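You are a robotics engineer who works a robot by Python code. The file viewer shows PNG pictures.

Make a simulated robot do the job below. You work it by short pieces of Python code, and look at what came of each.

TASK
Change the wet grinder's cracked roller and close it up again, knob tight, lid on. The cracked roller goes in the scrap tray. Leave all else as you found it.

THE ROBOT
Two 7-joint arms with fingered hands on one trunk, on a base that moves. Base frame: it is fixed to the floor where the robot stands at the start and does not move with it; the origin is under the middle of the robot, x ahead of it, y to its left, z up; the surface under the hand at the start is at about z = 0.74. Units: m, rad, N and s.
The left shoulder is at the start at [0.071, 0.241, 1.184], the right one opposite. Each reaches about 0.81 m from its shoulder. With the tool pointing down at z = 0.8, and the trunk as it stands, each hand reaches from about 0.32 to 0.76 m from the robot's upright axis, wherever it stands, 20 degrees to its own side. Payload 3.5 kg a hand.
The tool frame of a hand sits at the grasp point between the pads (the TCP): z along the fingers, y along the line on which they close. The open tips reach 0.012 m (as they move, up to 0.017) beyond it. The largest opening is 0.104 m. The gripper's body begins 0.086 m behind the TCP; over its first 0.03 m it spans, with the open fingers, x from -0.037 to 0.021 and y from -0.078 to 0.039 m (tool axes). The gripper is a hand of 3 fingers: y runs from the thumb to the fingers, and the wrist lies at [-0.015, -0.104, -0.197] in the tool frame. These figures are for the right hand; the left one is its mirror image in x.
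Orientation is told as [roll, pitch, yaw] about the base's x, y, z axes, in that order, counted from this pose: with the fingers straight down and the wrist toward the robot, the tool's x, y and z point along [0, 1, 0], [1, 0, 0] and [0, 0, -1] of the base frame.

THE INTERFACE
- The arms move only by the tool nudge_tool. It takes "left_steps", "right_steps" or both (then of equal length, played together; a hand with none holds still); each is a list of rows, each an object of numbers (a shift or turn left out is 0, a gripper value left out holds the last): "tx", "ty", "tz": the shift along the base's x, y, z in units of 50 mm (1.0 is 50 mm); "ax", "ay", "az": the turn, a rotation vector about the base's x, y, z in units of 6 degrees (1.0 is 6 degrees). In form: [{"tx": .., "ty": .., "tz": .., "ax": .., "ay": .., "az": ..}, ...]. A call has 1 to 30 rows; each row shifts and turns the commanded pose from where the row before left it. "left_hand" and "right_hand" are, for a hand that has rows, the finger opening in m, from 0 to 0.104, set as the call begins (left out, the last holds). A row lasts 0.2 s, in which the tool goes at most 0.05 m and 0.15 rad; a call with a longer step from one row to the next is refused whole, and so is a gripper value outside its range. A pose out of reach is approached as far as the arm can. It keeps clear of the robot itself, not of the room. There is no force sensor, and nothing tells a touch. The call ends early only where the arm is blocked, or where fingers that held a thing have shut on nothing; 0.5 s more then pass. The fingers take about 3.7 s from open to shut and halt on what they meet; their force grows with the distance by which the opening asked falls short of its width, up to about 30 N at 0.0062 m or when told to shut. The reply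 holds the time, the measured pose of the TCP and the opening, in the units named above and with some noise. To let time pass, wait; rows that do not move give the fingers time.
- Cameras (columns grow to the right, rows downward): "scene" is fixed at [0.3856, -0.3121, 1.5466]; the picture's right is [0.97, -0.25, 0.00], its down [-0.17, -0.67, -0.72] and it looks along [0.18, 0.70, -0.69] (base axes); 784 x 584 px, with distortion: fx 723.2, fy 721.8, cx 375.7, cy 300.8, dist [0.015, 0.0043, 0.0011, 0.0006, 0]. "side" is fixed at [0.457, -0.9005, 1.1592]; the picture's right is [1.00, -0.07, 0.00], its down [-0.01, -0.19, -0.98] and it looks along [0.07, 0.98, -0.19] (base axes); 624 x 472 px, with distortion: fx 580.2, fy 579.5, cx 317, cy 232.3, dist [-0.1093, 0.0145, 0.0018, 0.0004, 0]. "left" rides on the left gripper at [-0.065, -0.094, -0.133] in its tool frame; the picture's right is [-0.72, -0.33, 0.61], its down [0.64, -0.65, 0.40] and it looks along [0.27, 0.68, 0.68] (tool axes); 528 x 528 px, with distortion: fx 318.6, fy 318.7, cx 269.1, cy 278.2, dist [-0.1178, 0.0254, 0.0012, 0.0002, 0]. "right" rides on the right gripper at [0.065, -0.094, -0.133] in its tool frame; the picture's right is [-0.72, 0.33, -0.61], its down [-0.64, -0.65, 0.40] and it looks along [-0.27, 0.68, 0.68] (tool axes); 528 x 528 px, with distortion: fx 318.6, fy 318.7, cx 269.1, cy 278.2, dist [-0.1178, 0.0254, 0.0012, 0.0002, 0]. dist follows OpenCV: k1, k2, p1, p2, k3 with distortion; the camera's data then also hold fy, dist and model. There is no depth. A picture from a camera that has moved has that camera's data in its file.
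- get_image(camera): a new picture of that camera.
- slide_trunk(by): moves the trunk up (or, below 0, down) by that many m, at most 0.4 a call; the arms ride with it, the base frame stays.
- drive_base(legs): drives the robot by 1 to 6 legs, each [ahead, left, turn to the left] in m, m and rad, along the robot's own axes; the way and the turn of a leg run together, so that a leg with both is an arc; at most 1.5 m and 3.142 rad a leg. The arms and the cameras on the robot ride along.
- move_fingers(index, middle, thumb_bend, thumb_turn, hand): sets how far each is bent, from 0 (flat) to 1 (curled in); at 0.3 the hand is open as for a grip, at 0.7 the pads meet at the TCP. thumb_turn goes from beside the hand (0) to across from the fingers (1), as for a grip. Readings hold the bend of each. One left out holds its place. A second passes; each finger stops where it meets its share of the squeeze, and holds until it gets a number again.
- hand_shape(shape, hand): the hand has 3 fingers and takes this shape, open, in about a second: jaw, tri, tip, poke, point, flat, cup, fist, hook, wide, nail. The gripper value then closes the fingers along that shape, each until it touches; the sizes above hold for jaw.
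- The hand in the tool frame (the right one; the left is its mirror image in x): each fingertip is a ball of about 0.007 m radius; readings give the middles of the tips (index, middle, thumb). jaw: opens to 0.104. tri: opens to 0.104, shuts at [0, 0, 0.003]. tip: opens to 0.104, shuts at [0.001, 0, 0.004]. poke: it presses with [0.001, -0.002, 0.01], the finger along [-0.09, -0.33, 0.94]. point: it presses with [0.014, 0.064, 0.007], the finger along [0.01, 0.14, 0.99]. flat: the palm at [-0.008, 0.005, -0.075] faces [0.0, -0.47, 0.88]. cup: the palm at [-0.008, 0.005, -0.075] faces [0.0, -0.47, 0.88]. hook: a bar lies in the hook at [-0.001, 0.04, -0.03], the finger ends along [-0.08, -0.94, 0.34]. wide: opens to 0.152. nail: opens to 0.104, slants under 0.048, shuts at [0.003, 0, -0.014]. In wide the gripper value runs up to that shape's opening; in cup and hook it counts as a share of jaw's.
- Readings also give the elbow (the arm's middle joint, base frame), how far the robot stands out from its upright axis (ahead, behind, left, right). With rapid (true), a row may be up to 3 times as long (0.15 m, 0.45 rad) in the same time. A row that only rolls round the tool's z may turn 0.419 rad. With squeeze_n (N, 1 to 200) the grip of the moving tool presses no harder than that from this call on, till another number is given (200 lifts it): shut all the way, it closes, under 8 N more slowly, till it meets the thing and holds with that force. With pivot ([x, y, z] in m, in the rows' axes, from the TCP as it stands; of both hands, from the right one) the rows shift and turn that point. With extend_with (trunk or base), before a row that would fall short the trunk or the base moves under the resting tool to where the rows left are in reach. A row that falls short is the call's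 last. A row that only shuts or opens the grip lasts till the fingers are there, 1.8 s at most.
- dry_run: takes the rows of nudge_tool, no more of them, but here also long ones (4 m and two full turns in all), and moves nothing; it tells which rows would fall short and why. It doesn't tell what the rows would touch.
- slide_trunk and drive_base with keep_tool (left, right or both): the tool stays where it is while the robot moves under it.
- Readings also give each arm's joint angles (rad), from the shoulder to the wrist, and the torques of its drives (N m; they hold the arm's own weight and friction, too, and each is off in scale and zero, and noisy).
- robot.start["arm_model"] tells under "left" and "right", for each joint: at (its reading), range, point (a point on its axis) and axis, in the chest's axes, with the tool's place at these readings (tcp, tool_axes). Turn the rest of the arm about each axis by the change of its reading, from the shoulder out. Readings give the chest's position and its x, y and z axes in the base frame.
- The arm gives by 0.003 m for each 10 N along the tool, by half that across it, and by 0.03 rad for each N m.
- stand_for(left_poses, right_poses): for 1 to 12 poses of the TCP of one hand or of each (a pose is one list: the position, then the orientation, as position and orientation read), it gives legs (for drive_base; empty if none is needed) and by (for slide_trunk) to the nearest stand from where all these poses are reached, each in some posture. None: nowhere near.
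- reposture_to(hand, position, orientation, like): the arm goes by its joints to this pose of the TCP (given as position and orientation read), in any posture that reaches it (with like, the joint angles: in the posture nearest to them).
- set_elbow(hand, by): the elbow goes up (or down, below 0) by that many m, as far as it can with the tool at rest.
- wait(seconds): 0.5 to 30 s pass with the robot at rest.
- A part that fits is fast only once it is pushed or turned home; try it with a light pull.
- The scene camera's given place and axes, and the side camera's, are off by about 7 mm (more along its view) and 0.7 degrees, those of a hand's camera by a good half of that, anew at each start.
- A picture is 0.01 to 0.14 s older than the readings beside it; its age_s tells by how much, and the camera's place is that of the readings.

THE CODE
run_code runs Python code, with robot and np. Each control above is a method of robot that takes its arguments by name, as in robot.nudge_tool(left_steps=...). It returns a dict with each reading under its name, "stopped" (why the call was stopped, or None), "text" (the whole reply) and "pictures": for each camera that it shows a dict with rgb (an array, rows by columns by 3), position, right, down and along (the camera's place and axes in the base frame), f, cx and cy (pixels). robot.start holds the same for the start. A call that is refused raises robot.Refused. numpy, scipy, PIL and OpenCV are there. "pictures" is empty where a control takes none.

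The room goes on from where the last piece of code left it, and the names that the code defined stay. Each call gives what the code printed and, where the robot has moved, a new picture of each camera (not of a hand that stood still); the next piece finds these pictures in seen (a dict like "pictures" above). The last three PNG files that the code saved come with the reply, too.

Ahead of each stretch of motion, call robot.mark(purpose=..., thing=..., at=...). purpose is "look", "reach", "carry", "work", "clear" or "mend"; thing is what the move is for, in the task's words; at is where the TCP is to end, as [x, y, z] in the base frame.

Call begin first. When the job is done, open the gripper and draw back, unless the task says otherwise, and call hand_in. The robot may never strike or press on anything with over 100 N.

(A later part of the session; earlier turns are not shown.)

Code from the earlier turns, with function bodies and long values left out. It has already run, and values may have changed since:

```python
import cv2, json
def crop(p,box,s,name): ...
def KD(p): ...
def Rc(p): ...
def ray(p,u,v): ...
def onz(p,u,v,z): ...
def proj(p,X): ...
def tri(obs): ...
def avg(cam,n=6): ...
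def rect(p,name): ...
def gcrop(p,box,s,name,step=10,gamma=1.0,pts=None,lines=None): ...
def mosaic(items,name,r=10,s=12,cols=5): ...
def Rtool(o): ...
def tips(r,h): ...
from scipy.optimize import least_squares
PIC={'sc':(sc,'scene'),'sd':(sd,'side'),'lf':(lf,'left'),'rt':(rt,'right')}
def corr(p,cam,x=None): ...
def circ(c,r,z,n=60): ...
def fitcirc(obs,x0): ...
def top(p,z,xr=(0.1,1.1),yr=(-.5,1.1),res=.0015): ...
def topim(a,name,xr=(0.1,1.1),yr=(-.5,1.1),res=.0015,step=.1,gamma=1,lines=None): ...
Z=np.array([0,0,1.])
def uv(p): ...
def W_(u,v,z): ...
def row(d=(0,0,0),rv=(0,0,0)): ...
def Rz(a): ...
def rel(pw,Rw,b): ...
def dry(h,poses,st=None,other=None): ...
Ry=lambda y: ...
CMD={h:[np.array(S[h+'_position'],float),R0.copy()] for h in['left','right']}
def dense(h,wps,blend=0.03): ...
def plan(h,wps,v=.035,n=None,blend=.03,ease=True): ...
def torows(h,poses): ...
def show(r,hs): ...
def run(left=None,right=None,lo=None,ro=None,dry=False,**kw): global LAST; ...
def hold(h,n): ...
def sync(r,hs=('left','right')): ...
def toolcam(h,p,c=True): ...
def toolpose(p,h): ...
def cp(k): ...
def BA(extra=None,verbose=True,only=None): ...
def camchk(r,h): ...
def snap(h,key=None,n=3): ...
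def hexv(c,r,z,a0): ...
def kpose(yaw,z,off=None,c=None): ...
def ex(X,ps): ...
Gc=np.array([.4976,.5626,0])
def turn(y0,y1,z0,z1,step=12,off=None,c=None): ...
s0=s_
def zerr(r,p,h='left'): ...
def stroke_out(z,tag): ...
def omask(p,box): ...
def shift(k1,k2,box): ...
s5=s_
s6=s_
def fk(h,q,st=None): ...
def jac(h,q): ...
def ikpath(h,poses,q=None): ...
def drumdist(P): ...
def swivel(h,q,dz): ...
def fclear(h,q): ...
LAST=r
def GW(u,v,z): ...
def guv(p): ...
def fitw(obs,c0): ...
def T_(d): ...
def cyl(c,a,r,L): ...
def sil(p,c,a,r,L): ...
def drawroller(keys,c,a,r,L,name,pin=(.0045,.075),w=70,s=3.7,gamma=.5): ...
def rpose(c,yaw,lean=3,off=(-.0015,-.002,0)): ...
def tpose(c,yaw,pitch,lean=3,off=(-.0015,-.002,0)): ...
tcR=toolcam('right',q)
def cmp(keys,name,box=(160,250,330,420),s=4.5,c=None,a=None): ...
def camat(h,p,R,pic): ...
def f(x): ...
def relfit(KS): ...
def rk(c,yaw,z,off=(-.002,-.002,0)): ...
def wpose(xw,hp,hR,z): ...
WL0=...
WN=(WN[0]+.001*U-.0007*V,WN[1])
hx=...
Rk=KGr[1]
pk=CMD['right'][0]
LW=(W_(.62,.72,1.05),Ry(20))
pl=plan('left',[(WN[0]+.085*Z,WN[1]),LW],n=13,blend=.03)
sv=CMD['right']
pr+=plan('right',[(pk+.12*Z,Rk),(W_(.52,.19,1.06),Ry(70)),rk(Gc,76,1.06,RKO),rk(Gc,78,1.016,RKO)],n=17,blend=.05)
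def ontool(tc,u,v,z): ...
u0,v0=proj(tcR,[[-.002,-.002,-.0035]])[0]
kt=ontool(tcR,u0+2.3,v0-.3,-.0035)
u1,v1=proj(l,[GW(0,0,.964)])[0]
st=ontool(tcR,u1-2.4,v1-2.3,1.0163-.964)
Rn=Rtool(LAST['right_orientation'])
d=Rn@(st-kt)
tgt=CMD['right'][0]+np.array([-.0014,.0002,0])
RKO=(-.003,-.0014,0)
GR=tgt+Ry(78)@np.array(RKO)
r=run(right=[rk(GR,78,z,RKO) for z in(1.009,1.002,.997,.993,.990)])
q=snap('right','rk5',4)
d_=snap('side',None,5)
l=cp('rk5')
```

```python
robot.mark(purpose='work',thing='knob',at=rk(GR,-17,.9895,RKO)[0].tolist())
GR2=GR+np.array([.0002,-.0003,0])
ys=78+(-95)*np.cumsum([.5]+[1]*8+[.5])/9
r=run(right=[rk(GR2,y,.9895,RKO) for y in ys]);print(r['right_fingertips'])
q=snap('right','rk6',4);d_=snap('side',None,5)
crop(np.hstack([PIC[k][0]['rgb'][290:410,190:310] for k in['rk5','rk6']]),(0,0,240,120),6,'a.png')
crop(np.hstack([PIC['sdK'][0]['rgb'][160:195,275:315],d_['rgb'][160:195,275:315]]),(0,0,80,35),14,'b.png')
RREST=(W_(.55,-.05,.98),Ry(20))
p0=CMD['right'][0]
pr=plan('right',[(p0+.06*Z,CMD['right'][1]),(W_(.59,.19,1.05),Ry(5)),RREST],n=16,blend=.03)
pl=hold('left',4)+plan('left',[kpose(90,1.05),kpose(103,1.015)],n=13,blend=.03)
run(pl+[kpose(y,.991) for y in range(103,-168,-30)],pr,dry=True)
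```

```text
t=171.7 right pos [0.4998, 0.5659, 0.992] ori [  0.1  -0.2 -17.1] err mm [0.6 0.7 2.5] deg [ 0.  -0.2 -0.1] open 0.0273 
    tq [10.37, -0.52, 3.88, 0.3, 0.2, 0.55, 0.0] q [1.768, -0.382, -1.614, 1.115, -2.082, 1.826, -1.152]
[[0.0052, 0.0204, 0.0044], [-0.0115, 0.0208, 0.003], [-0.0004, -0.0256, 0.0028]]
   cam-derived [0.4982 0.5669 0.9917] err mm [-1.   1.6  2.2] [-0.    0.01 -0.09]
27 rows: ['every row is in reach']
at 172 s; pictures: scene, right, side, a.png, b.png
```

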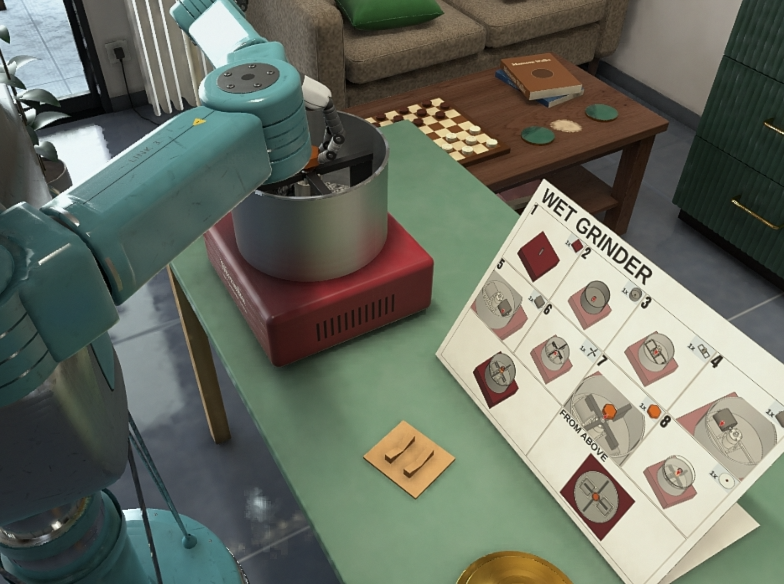

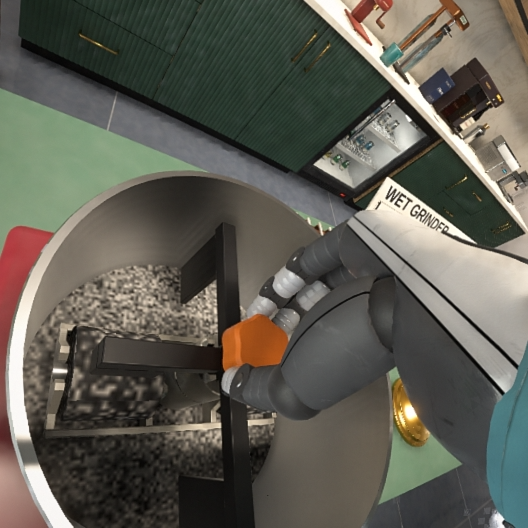

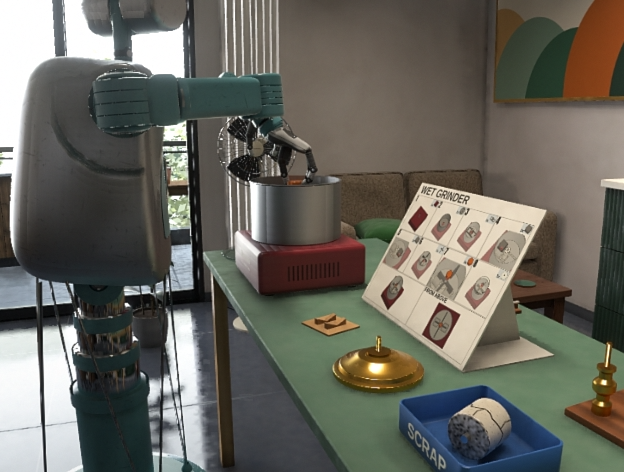

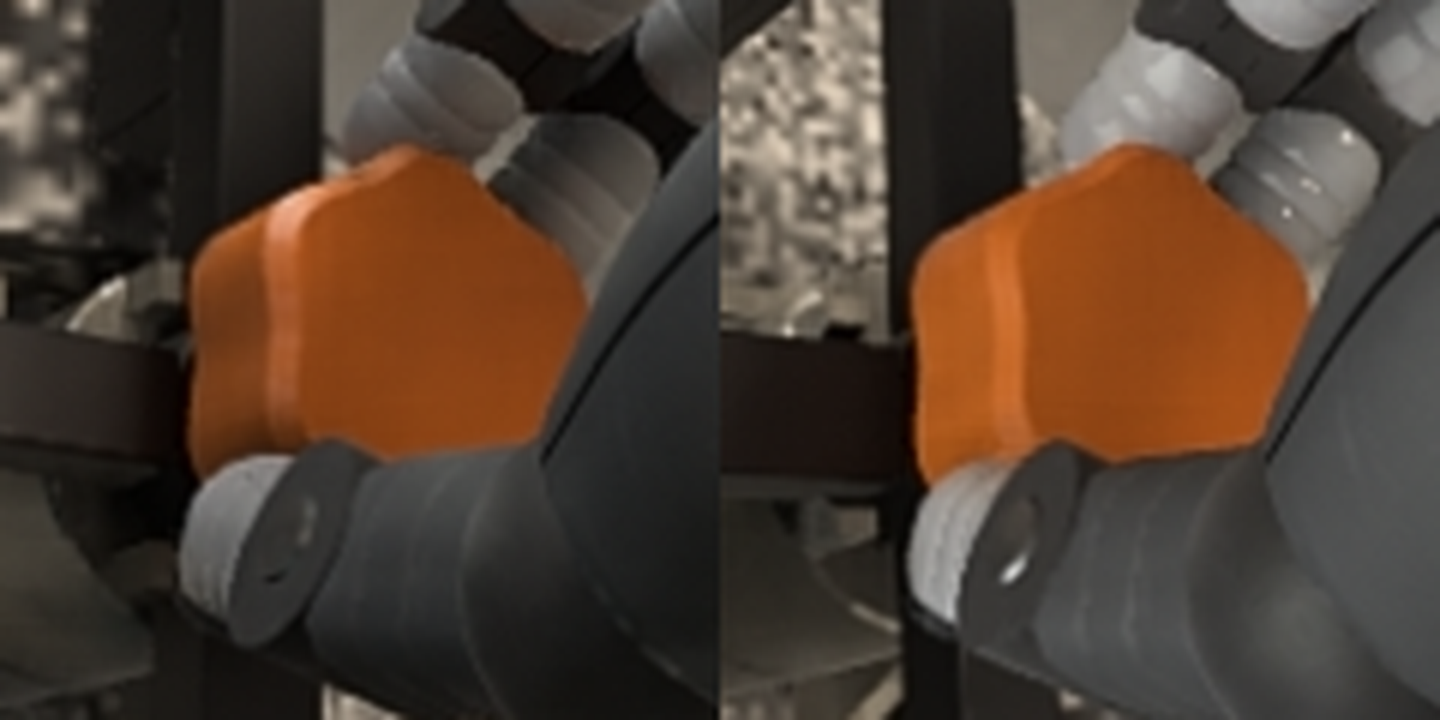

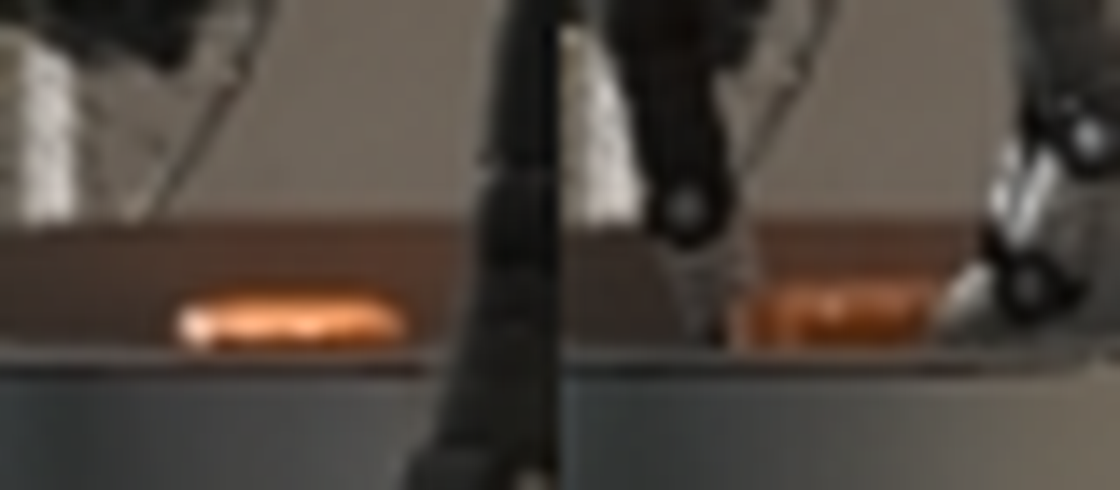

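```python
def keyp(h,ps):
    s=1 if h=='right' else -1
    K=np.array([[0,0,0],[0,.06,0],[.065*s,-.094,-.133],[-.015*s,-.104,-.197],[-.015*s,-.15,-.24]]);return ps[0]+K@ps[1].T
print([round(np.linalg.norm(keyp('left',a)[:,None]-keyp('right',b_)[None],axis=2).min(),3) for a,b_ in zip(pl,pr+[pr[-1]])])
robot.mark(purpose='clear',thing='knob',at=RREST[0].tolist())
r=run(right=[(p0+.002*Z,CMD['right'][1])]*5,ro=.056)
pr=plan('right',[(p0+.06*Z,CMD['right'][1]),(W_(.59,.19,1.05),Ry(5)),RREST],n=16,blend=.03)
pl=hold('left',5)+plan('left',[kpose(90,1.05),kpose(104,1.015)],n=13,blend=.03)
robot.mark(purpose='reach',thing='knob',at=kpose(104,.9915)[0].tolist())
r=run(pl,pr)
p=snap('left','t0',4);l=cp('t0');s_=snap('scene',None,4);SK=[s_]
gcrop(l,(260,300,370,410),7,'a.png',gamma=.6,lines=[proj(l,hexv(Gc,.021,z,104+30)) for z in(.995,.980)])
crop(np.hstack([PIC['scK'][0]['rgb'][125:195,275:335],s6['rgb'][125:195,275:335],s_['rgb'][125:195,275:335]]),(0,0,180,70),8,'c.png')
```

```text
[np.float64(0.146), np.float64(0.141), np.float64(0.156), np.float64(0.192), np.float64(0.215), np.float64(0.226), np.float64(0.229), np.float64(0.235), np.float64(0.245), np.float64(0.257), np.float64(0.273), np.float64(0.287), np.float64(0.296), np.float64(0.31), np.float64(0.324), np.float64(0.335), np.float64(0.334)]
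t=172.9 right pos [0.5001, 0.565, 0.9931] ori [  0.   -0.1 -17.1] err mm [ 0.9 -0.2  1.6] deg [-0.  -0.1 -0.1] open 0.0548 
    tq [13.07, -0.07, 4.8, 0.0, -0.54, 0.24, 0.04] q [1.77, -0.379, -1.614, 1.121, -2.08, 1.831, -1.148]
t=177.0 left pos [0.4988, 0.5655, 1.0159] ori [  0.2  -0.2 104. ] err mm [-0.4  1.   0.9] deg [ 0.2  0.3 -0. ] open 0.0526 
    tq [13.53, 2.44, 3.54, -1.9, -0.3, -0.65, 0.04] q [2.129, 0.175, -2.012, 1.567, 1.782, -1.848, 2.782]
t=177.0 right pos [0.5443, 0.0959, 0.9799] ori [-0.1 -0.1 19.9] err mm [ 0.4 -0.1 -0.1] deg [-0.1 -0.1 -0.1] open 0.0553 
    tq [5.61, -3.12, 5.43, 0.69, -0.41, -0.35, 0.11] q [1.941, 1.6, -1.815, 2.421, -2.068, 1.101, -2.283]
   cam-derived [0.4992 0.5644 1.0154] err mm [ 0.  -0.2  0.4] [0.12 0.28 0.26]
at 177 s; pictures: scene, right, left, side, a.png, c.png
```

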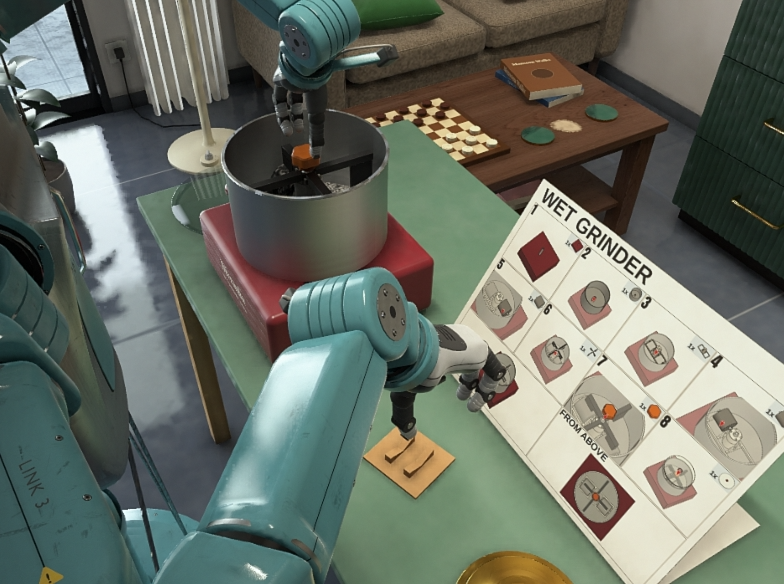

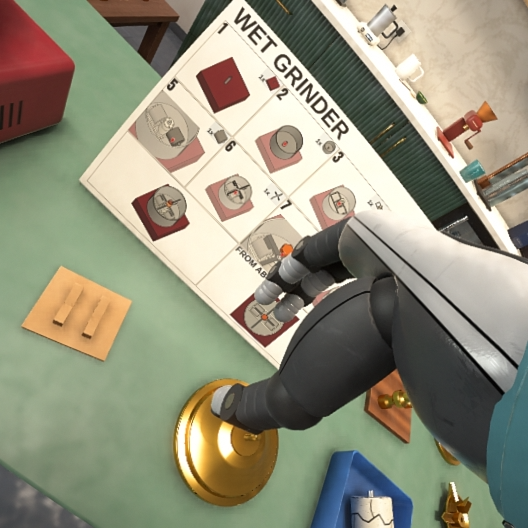

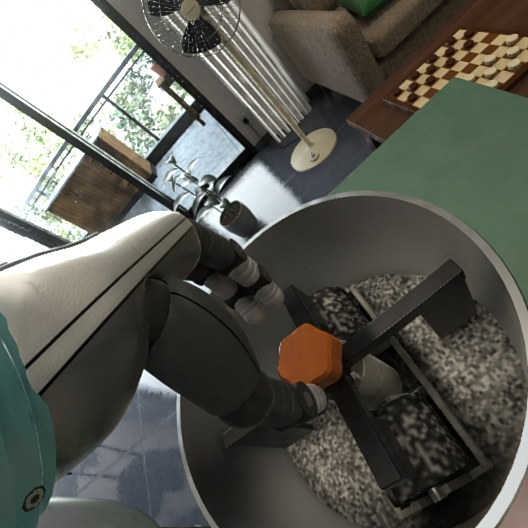

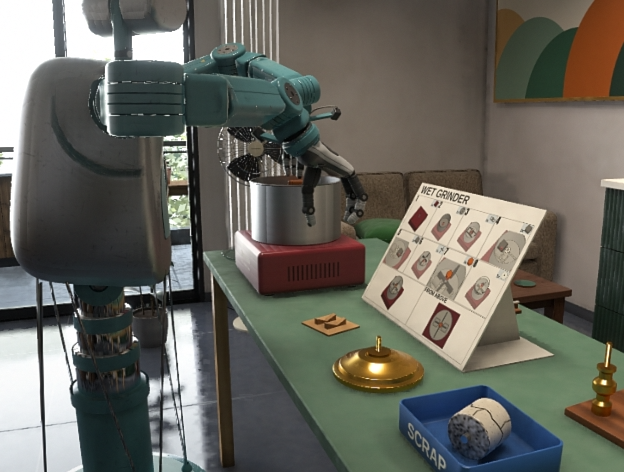

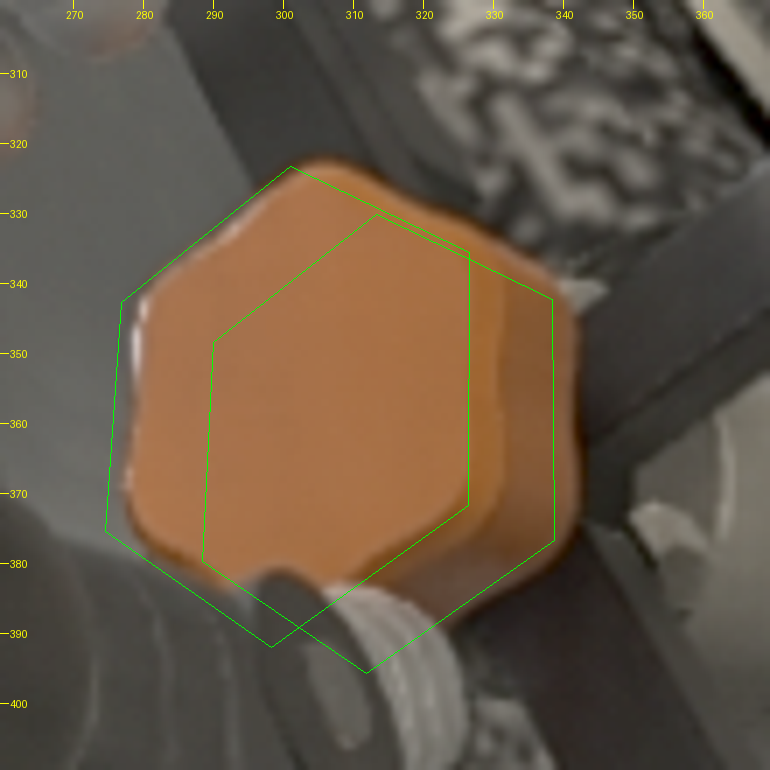

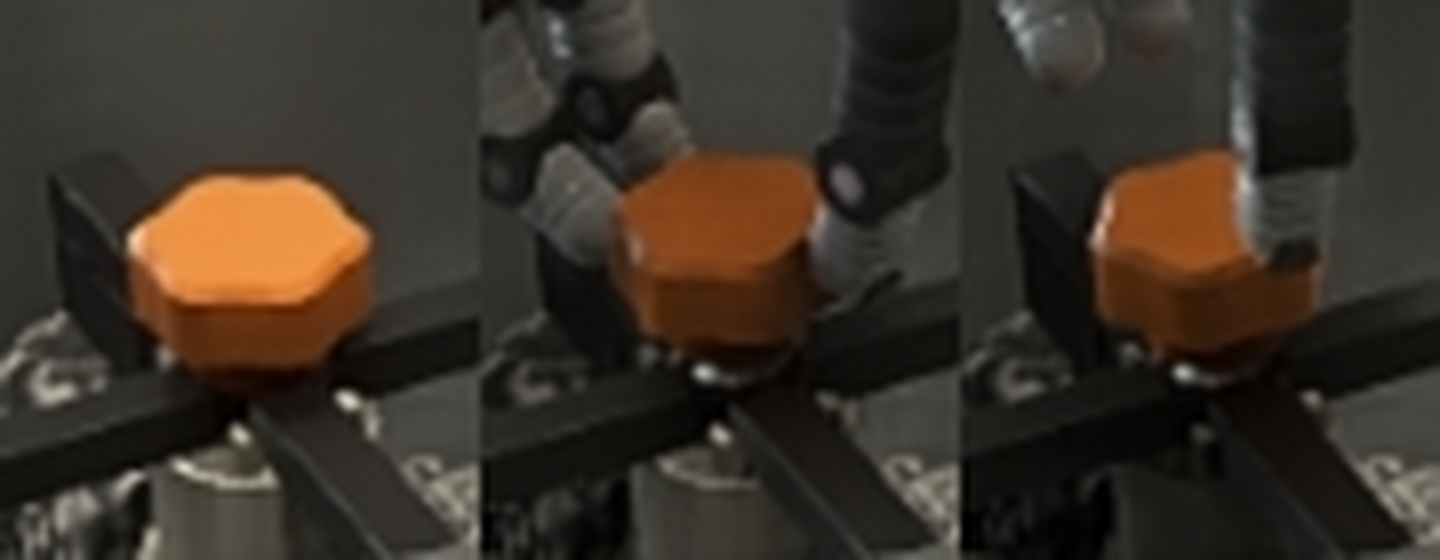

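```python
CMD['left'][0]=CMD['left'][0]+np.array([-.0004,.0002,.0004])
r=run(plan('left',[kpose(104,.9915)],n=3))
r=run(hold('left',1),lo=0.0,squeeze_n=200);snap('left','t1a',2);print(r['left_fingertips'])
robot.mark(purpose='work',thing='knob',at=kpose(-166,.9865)[0].tolist())
ps=turn(104,-166,.9905,.989,step=13);run(ps,dry=True)
if not r['stopped'] and r['left_opening']>.02:
    r=run(ps);p=snap('left','t1b',2);print(r['left_fingertips'])
s_=snap('scene',None,4);SK.append(s_)
crop(np.hstack([PIC[k][0]['rgb'][290:410,230:350] for k in['lf10','t1a','t1b']]),(0,0,360,120),4,'b.png')
crop(np.hstack([PIC['scK'][0]['rgb'][125:195,275:335],s6['rgb'][125:195,275:335],s_['rgb'][125:195,275:335]]),(0,0,180,70),8,'c.png')
run(turn(-166,134,.99,.99,step=23)+turn(134,-166,.99,.99,step=23),dry=True)
```

```text
t=178.0 left pos [0.5008, 0.5642, 0.9911] ori [  0.2  -0.2 103.9] err mm [ 1.6 -0.3 -0.4] deg [ 0.2  0.3 -0.1] open 0.0526 
    tq [13.04, 1.78, 3.72, -1.55, -0.19, -0.65, 0.11] q [2.08, 0.166, -2.032, 1.567, 1.749, -1.817, 2.805]
t=179.7 left pos [0.5012, 0.5638, 0.9911] ori [  0.2  -0.1 103.9] err mm [ 2.  -0.7 -0.4] deg [ 0.1  0.3 -0.1] open 0.0281 
    tq [13.47, 3.25, 3.02, -1.45, -0.13, -1.17, 0.03] q [2.08, 0.166, -2.03, 1.567, 1.749, -1.815, 2.805]
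   cam-derived [0.4993 0.5629 0.9907] err mm [ 0.2 -1.6 -0.8] [0.05 0.25 0.05]
[[-0.0052, 0.0205, 0.0043], [0.011, 0.0208, 0.0044], [-0.0013, -0.0245, 0.0031]]
22 rows: ['every row is in reach']
t=184.5 left pos [0.4977, 0.5645, 0.9899] ori [   0.5   -0.2 -165.9] err mm [2.  0.3 0.9] deg [-0.6  0.1  0.1] open 0.0272 
    tq [12.64, 2.07, 2.03, -0.11, -0.08, -0.38, 0.09] q [1.817, 0.255, -1.77, 1.049, 2.208, -1.932, -2.325]
   cam-derived [0.498  0.5653 0.99  ] err mm [2.3 1.1 1. ] [-0.43 -0.07  0.15]
[[-0.0052, 0.0205, 0.0043], [0.011, 0.0222, 0.0036], [0.001, -0.0244, 0.0038]]
30 rows: ['every row is in reach']
at 185 s; pictures: scene, left, side, b.png, c.png
```

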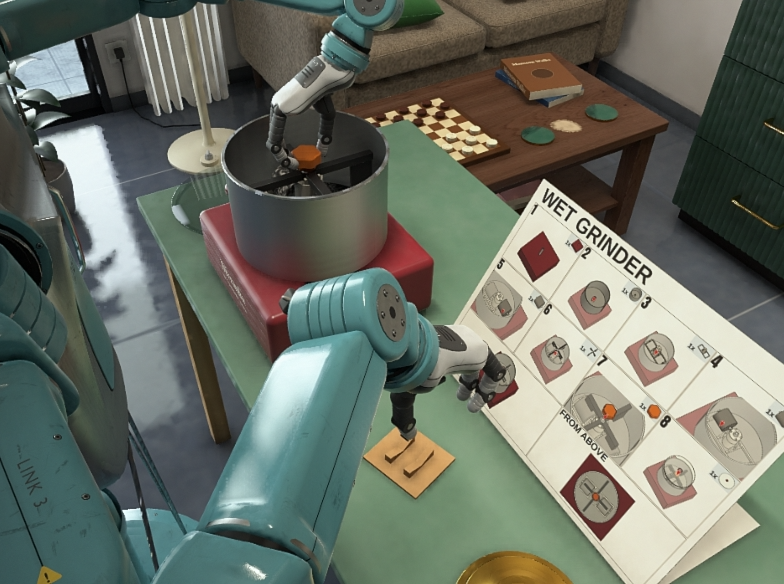

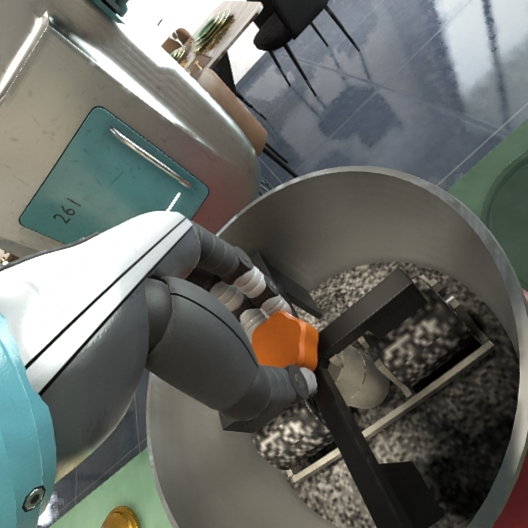

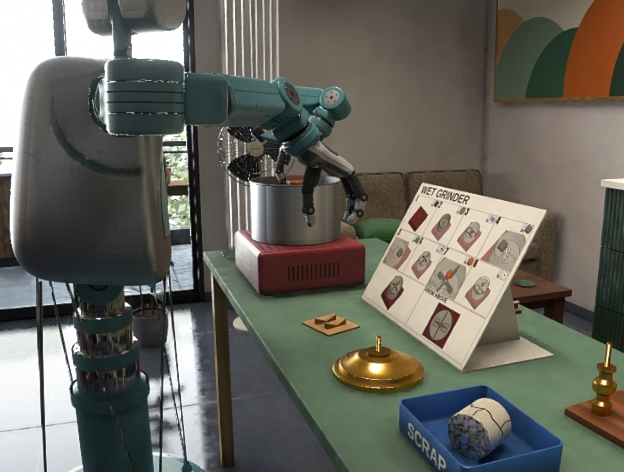

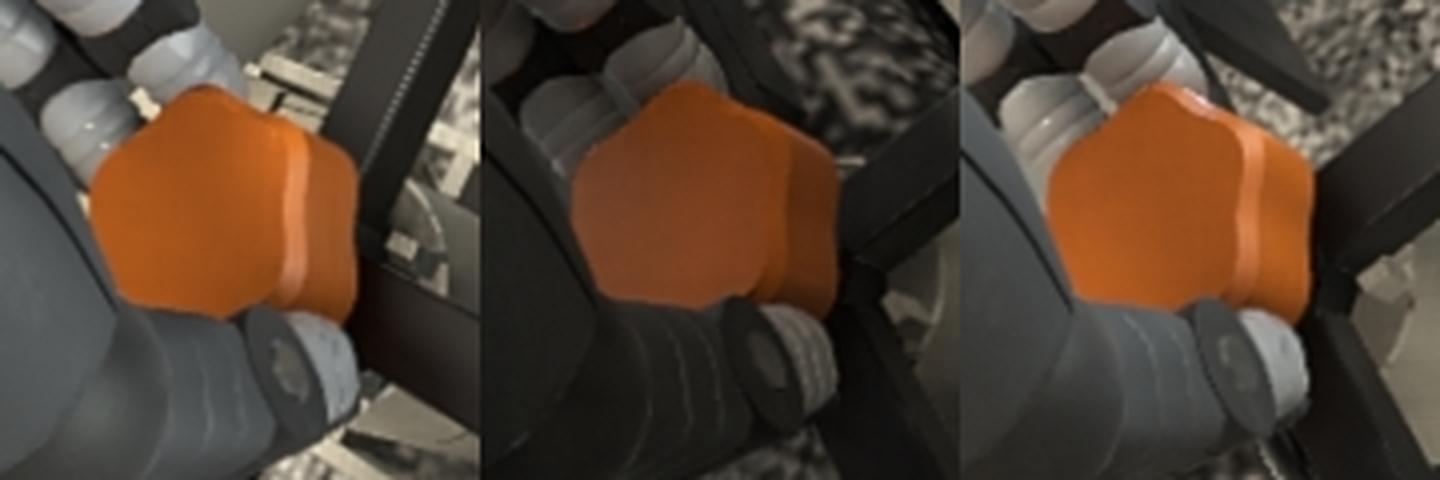

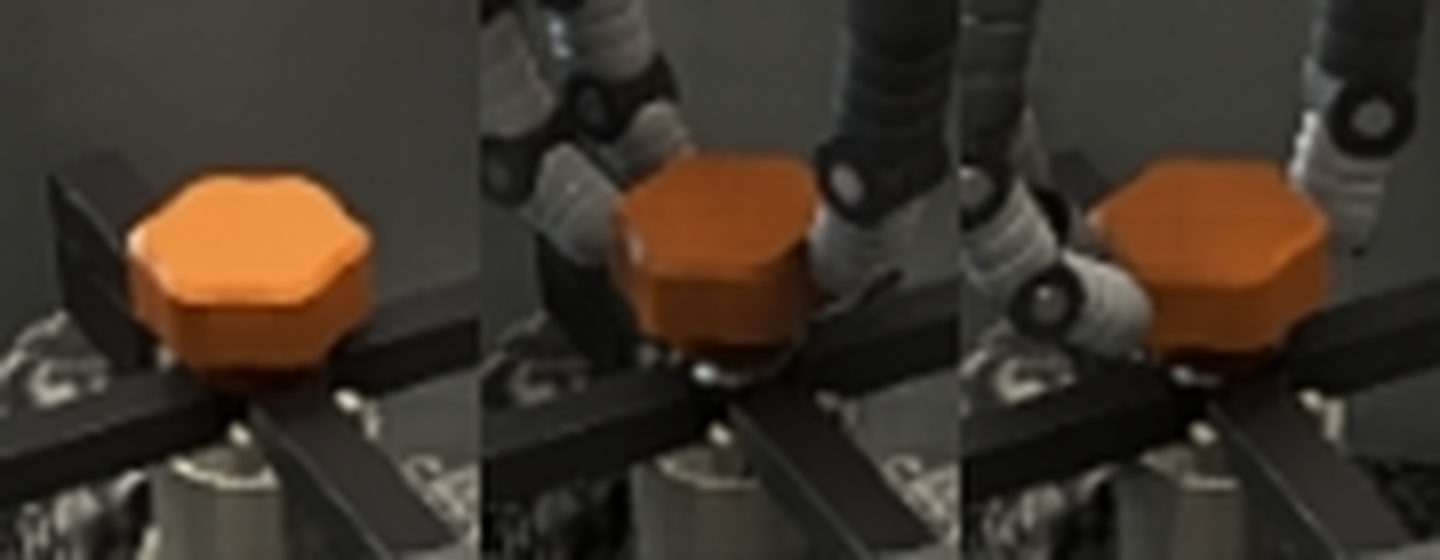

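```python
CMD['left'][0]=CMD['left'][0]+np.array([.001,0,0])
def topedge(p):
    a=p['rgb'][135:156,302:310].astype(float);m=(a[...,0]-a[...,2]).mean(1);m=(m-m[:3].mean())/(m[-4:].mean()-m[:3].mean());return round(156-np.clip(m,0,1).sum(),2)
def regrip(y0,z,tag,y1=134):
    r=run([kpose(y0,z)]*5+turn(y0,y1,z,z,step=17),lo=.054)
    if r['stopped']: return False
    r=run(hold('left',1),lo=0.0);snap('left',tag+'a',2)
    return not r['stopped'] and r['left_opening']>.02
print([topedge(p) for p in[PIC['scK'][0],s0,s5,s6,SK[1]]])
for z,tag in[(.9903,'t2'),(.9893,'t3')]:
    if not regrip(-166,z,tag): break
    r=run(turn(134,-166,z-.0005,z-.002,step=13.5));snap('left',tag+'b',2)
    s_=snap('scene',None,4);SK.append(s_);print('top edge',topedge(s_))
    if r['stopped']: break
crop(np.hstack([PIC[k][0]['rgb'][290:410,230:350] for k in['t2a','t2b','t3a','t3b'] if k in PIC]),(0,0,480,120),3.3,'b.png')
crop(np.hstack([p['rgb'][125:195,275:335] for p in[PIC['scK'][0],SK[-2],SK[-1]]]),(0,0,180,70),8,'c.png')
```

```text
[np.float64(147.05), np.float64(146.96), np.float64(145.08), np.float64(144.99), np.float64(145.35)]
t=189.9 left pos [0.4972, 0.5658, 0.9896] ori [  0.1   0.2 134. ] err mm [-0.8  0.7 -0.7] deg [-0.2 -0.   0. ] open 0.0533 
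    tq [13.41, 1.82, 2.0, -2.29, -0.12, -0.75, 0.16] q [2.182, 0.012, -2.316, 1.314, 2.213, -1.724, 3.016]
t=191.7 left pos [0.4969, 0.5659, 0.9892] ori [  0.1   0.2 134. ] err mm [-1.1  0.8 -1.1] deg [-0.2 -0.1  0. ] open 0.0304 
    tq [14.49, 2.66, 2.83, -2.36, 0.23, -0.62, -0.01] q [2.18, 0.005, -2.332, 1.311, 2.222, -1.71, 3.011]
   cam-derived [0.4969 0.5658 0.9883] err mm [-1.1  0.8 -2. ] [-0.05 -0.07  0.17]
t=196.8 left pos [0.4954, 0.5629, 0.9882] ori [   0.3   -0.2 -165.9] err mm [-0.3 -1.3 -0.1] deg [-0.4  0.1  0.1] open 0.0268 
    tq [13.56, 2.25, 2.46, -0.81, 0.0, -1.22, 0.13] q [1.808, 0.262, -1.758, 1.07, 2.199, -1.927, -2.311]
   cam-derived [0.4949 0.5639 0.9891] err mm [-0.8 -0.3  0.8] [-0.46 -0.1   0.01]
top edge 145.9
t=202.1 left pos [0.4959, 0.5662, 0.9875] ori [ -0.1   0.1 134.5] err mm [-2.1  1.1 -1.8] deg [-0.  -0.1  0.5] open 0.0525 
    tq [14.55, 3.33, 2.65, -2.31, -0.16, -0.72, 0.03] q [2.166, 0.01, -2.323, 1.309, 2.211, -1.712, 3.023]
t=204.1 left pos [0.4968, 0.5664, 0.9867] ori [ -0.1   0.1 134.2] err mm [-1.2  1.3 -2.6] deg [-0.  -0.2  0.2] open 0.0289 
    tq [13.87, 2.0, 2.51, -1.93, 0.26, -0.8, 0.04] q [2.166, 0.01, -2.321, 1.311, 2.208, -1.712, 3.019]
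   cam-derived [0.4984 0.5656 0.9865] err mm [ 0.4  0.6 -2.8] [ 0.01 -0.15  0.25]
t=209.4 left pos [0.4946, 0.5637, 0.9854] ori [  -0.1   -0.2 -165.9] err mm [-1.1 -0.5 -1.9] deg [0.  0.2 0.1] open 0.0274 
    tq [14.59, 1.4, 3.26, -0.09, 0.32, -0.32, 0.06] q [1.806, 0.255, -1.766, 1.061, 2.197, -1.927, -2.311]
   cam-derived [0.4943 0.5643 0.9864] err mm [-1.3  0.1 -0.9] [0.06 0.14 0.16]
top edge 146.45
at 209 s; pictures: scene, left, side, b.png, c.png
```

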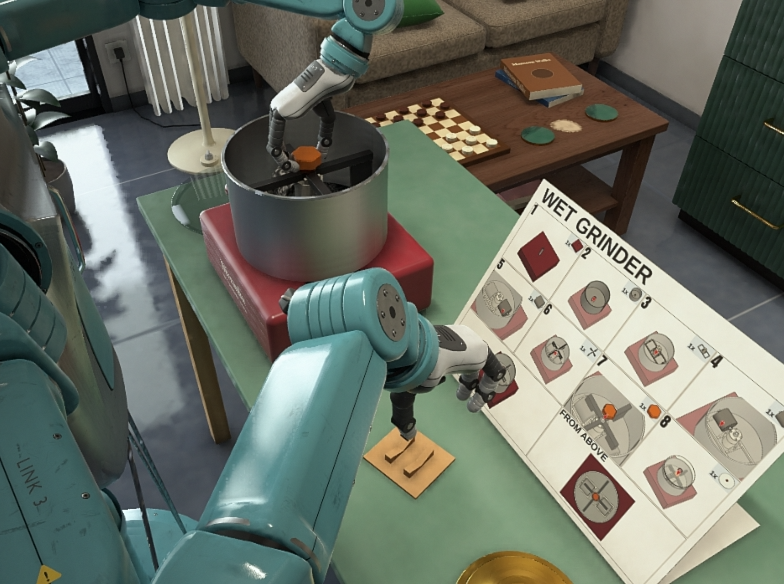

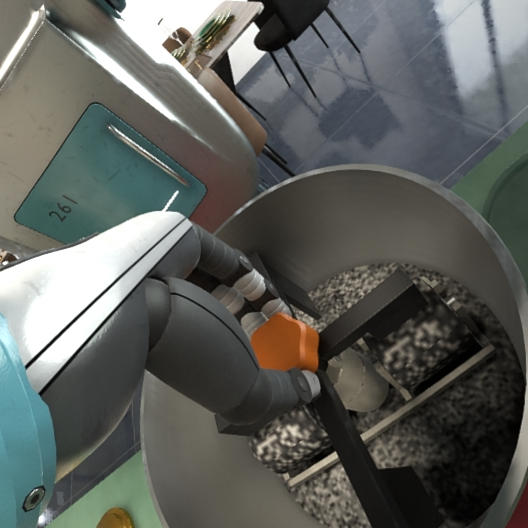

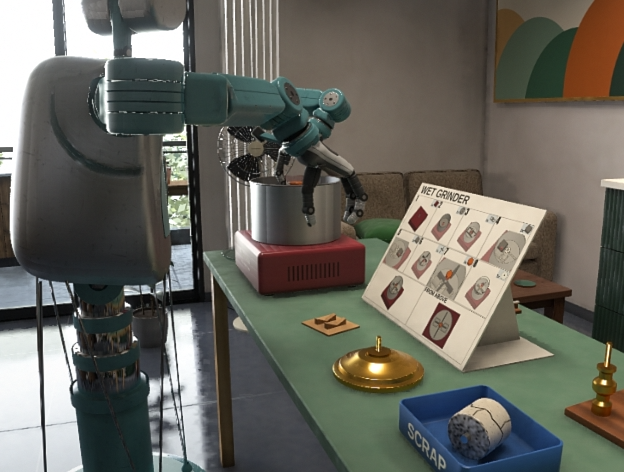

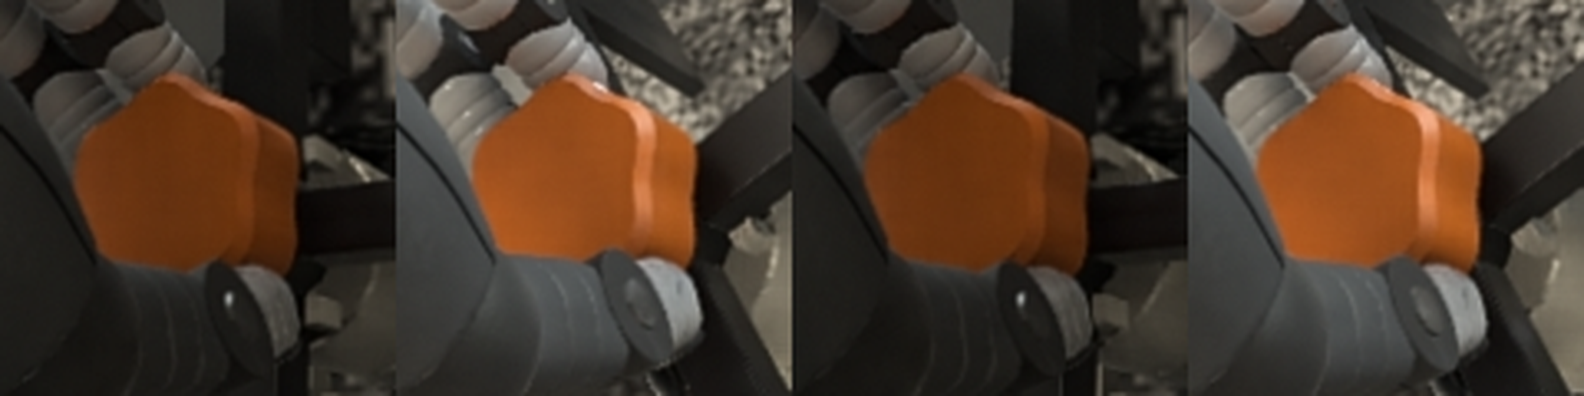

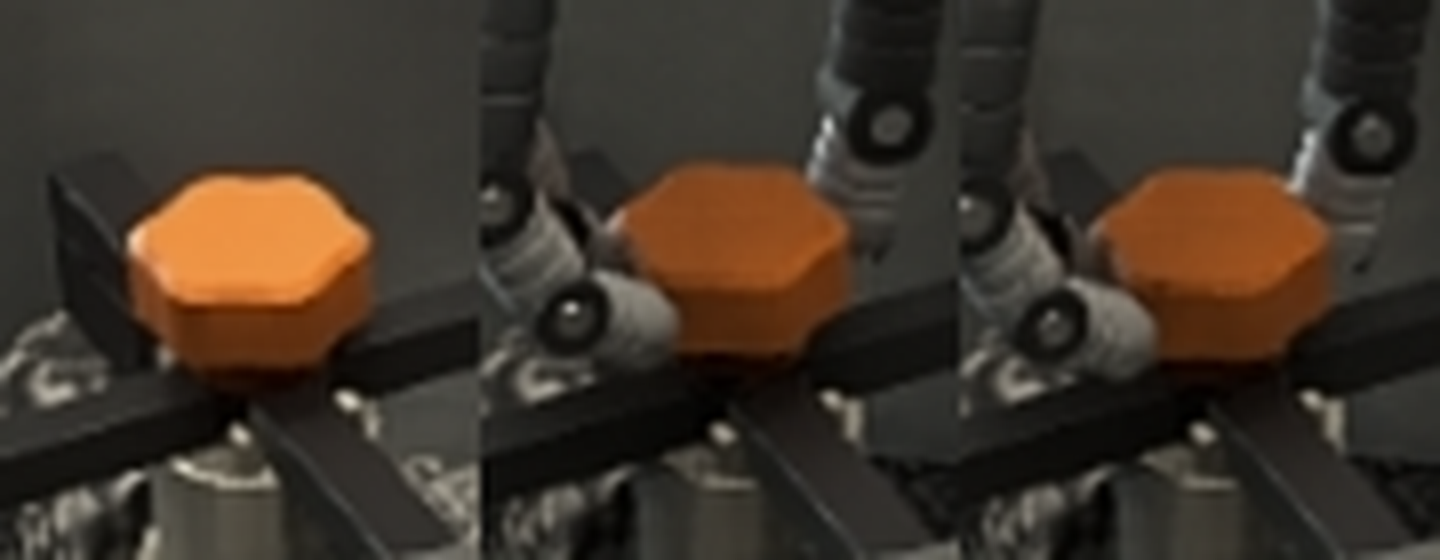

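```python
CMD['left'][0]=CMD['left'][0]+np.array([-.001,0,-.0017])
if regrip(-166,.9883,'t4',135):
    r=run(turn(135,-167,.988,.9868,step=13.5));snap('left','t4b',2)
    s_=snap('scene',None,4);SK.append(s_);print('top edge',topedge(s_))
crop(np.hstack([PIC[k][0]['rgb'][290:410,230:350] for k in['t3a','t3b','t4a','t4b'] if k in PIC]),(0,0,480,120),3.3,'b.png')
crop(np.hstack([p['rgb'][125:195,275:335] for p in[PIC['scK'][0],s0,SK[-1]]]),(0,0,180,70),8,'c.png')
```

```text
t=214.9 left pos [0.4976, 0.5642, 0.9875] ori [ -0.2   0.1 135.4] err mm [-0.4 -0.9 -0.8] deg [ 0.1 -0.2  0.4] open 0.0536 
    tq [13.83, 2.3, 1.61, -2.87, -0.14, -0.78, 0.12] q [2.189, -0.009, -2.353, 1.299, 2.251, -1.703, 3.014]
t=216.7 left pos [0.4974, 0.5644, 0.9874] ori [ -0.2   0.  135.3] err mm [-0.6 -0.7 -0.9] deg [ 0.2 -0.2  0.3] open 0.0307 
    tq [13.48, 3.04, 1.89, -1.91, 0.27, -0.79, 0.07] q [2.187, -0.007, -2.351, 1.3, 2.246, -1.703, 3.014]
   cam-derived [0.5    0.5652 0.9876] err mm [ 2.   0.1 -0.7] [ 0.11 -0.16  0.15]
t=221.8 left pos [0.494, 0.5641, 0.9868] ori [   0.2   -0.1 -166.6] err mm [-1.7 -0.1  0. ] deg [-0.2  0.   0.4] open 0.0276 
    tq [13.19, 0.44, 3.23, -0.1, 0.82, -0.38, -0.06] q [1.824, 0.253, -1.785, 1.061, 2.213, -1.923, -2.334]
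   cam-derived [0.4969 0.5653 0.988 ] err mm [1.2 1.1 1.2] [-0.29  0.02  0.35]
top edge 147.16
at 222 s; pictures: scene, side, b.png, c.png
```

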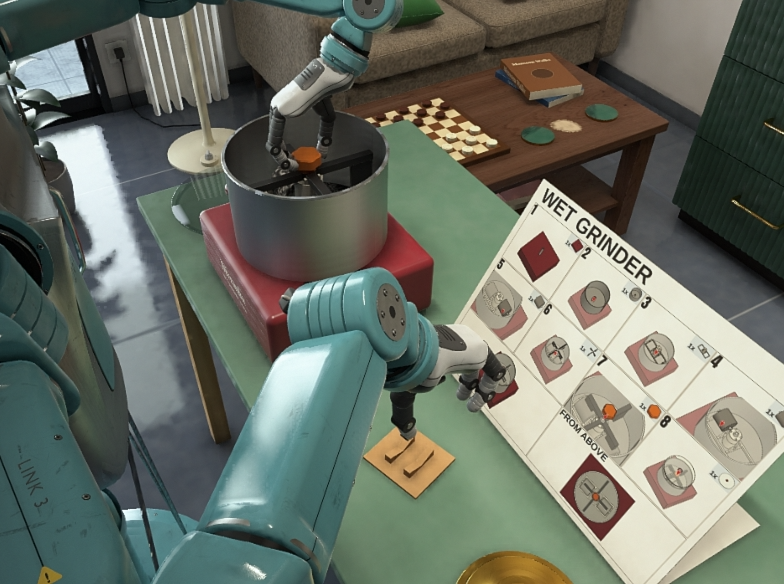

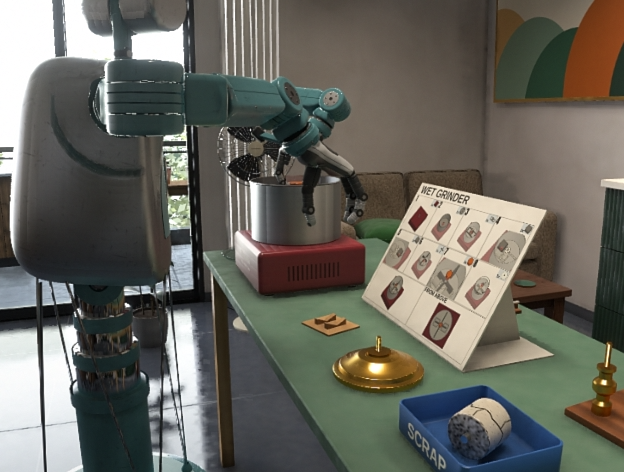

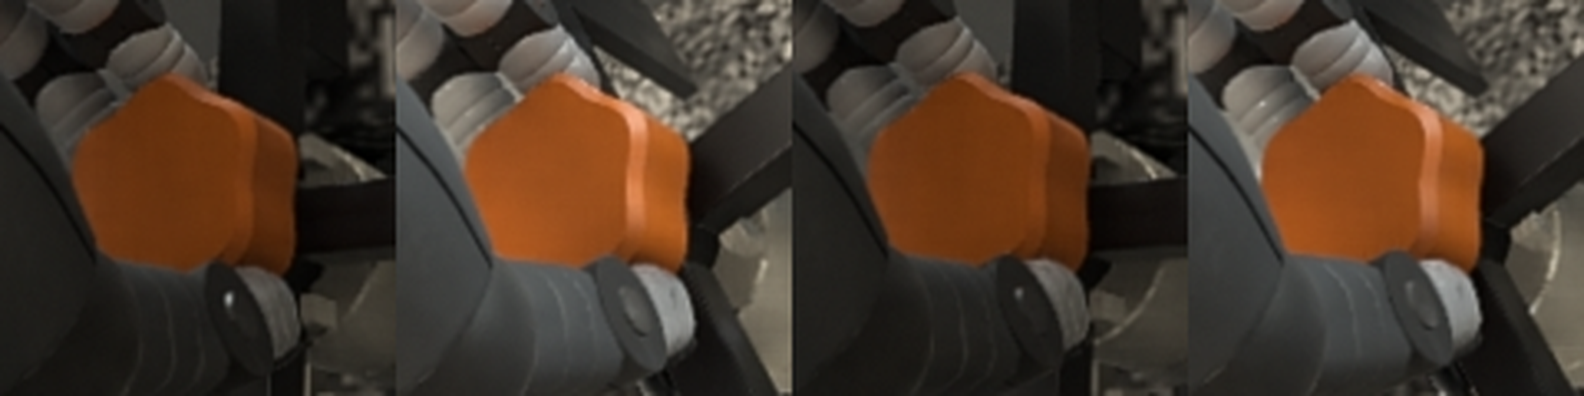

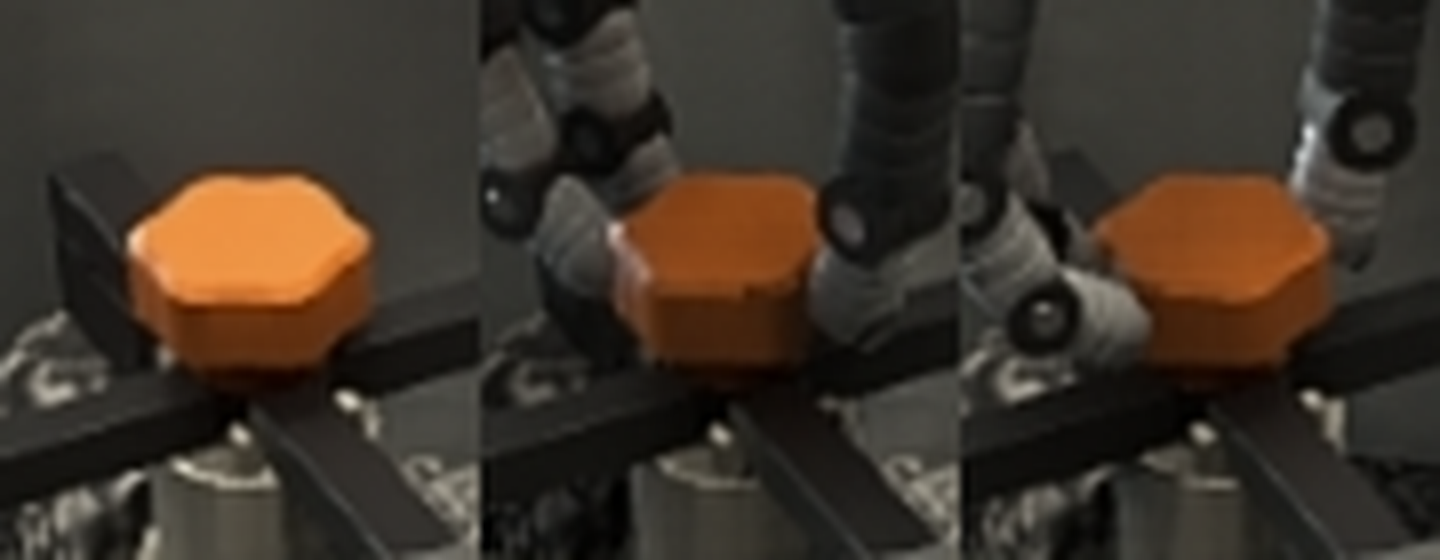

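```python
tcL=toolcam('left',PIC['t4b'][0])
def knobfit(p):
    a=p['rgb'].astype(float);m=((a[...,0]-a[...,2])/(a[...,0]+a[...,2]+20)>.42)&(a[...,0]>38);m[:295]=0;m[395:]=0;m[:,:240]=0;m[:,335:]=0
    m=cv2.morphologyEx(m.astype(np.uint8),cv2.MORPH_OPEN,np.ones((5,5)))
    c=max(cv2.findContours(m,cv2.RETR_EXTERNAL,cv2.CHAIN_APPROX_NONE)[0],key=len)[:,0].astype(float)
    c=c[(c[:,1]<338)|((c[:,0]>312)&(c[:,1]<362))];c0=np.array([285,348.]);ang=np.arctan2(*(c-c0).T[::-1]);rad=np.linalg.norm(c-c0,axis=1)+.5
    t=np.linspace(0,2*np.pi,240,endpoint=False)
    def f(x):
        rr=.0188+.0012*np.cos(6*t);best=0
        for z in(-.002,.001,.004,.008,.011):
            P=proj(tcL,np.c_[x[0]+rr*np.cos(t+x[2]),x[1]+rr*np.sin(t+x[2]),np.full(240,z)])-c0
            best=np.maximum(best,np.interp(ang,np.arctan2(P[:,1],P[:,0]),np.linalg.norm(P,axis=1),period=2*np.pi))
        return best-rad
    s=min([least_squares(f,[.002,-.002,a0],x_scale=[.001,.001,.05],loss='soft_l1') for a0 in(-.3,.01,.3)],key=lambda s:s.cost)
    return round((-np.degrees(s.x[2])+30)%60-30,1),(s.x[:2]*1000).round(1),round(np.abs(s.fun).mean(),2)
for k in['lf10','t1a','t1b','t2a','t2b','t3b','t4a','t4b','s6a']: print(k,knobfit(PIC[k][0]))
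if regrip(-167,.9872,'t5',135):
    print(knobfit(PIC['t5a'][0]))
    r=run(turn(135,-25,.987,.9864,step=13));p=snap('left','t5b',2);print(knobfit(p),r['left_fingertips'])
    s_=snap('scene',None,4);SK.append(s_);print('top edge',topedge(s_))
```

```text
lf10 (np.float64(0.2), array([ 1.4, -0.2]), np.float64(0.58))
t1a (np.float64(1.7), array([ 0.8, -0.1]), np.float64(0.81))
t1b (np.float64(-1.2), array([ 2.3, -0.4]), np.float64(1.66))
t2a (np.float64(0.2), array([ 1.7, -2.2]), np.float64(1.06))
t2b (np.float64(-2.2), array([ 1.5, -2.5]), np.float64(1.96))
t3b (np.float64(-2.6), array([ 2.7, -1.6]), np.float64(1.97))
t4a (np.float64(0.3), array([ 1.5, -1.7]), np.float64(0.9))
t4b (np.float64(-3.4), array([ 2.2, -1.7]), np.float64(1.55))
s6a (np.float64(-9.0), array([ 2. , -3.2]), np.float64(0.52))
t=228.4 left pos [0.497, 0.5644, 0.9851] ori [ -0.1   0.2 135.3] err mm [-1.  -0.7 -2.1] deg [-0.1 -0.2  0.3] open 0.0537 
    tq [14.01, 3.45, 2.08, -2.86, 0.0, -0.8, 0.09] q [2.18, -0.012, -2.36, 1.299, 2.25, -1.693, 3.014]
t=230.2 left pos [0.4971, 0.5648, 0.985] ori [ -0.1   0.2 135.3] err mm [-0.9 -0.3 -2.2] deg [-0.1 -0.2  0.3] open 0.03 
    tq [14.14, 3.38, 1.43, -2.33, 0.1, -1.16, 0.07] q [2.182, -0.009, -2.358, 1.3, 2.248, -1.693, 3.016]
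   cam-derived [0.4987 0.564  0.9858] err mm [ 0.7 -1.1 -1.4] [-0.16 -0.1   0.33]
(np.float64(1.1), array([ 1.5, -0.2]), np.float64(1.14))
t=233.4 left pos [0.4981, 0.5604, 0.9848] ori [  0.   -0.1 -25. ] err mm [-0.   0.2 -1.6] deg [-0.  -0.1 -0. ] open 0.0271 
    tq [11.83, 0.81, 4.98, -2.11, -0.26, 0.1, -0.01] q [2.217, 0.766, -2.189, 2.087, 1.302, -0.648, 0.768]
   cam-derived [0.4962 0.56   0.9858] err mm [-1.9 -0.1 -0.6] [ 0.01 -0.15  0.05]
(np.float64(-7.6), array([2.8, 1.3]), np.float64(0.69)) [[-0.0056, 0.0212, 0.0039], [0.0122, 0.0219, 0.0039], [0.0016, -0.025, 0.0028]]
top edge 147.48
at 233 s; pictures: scene, left, side
```

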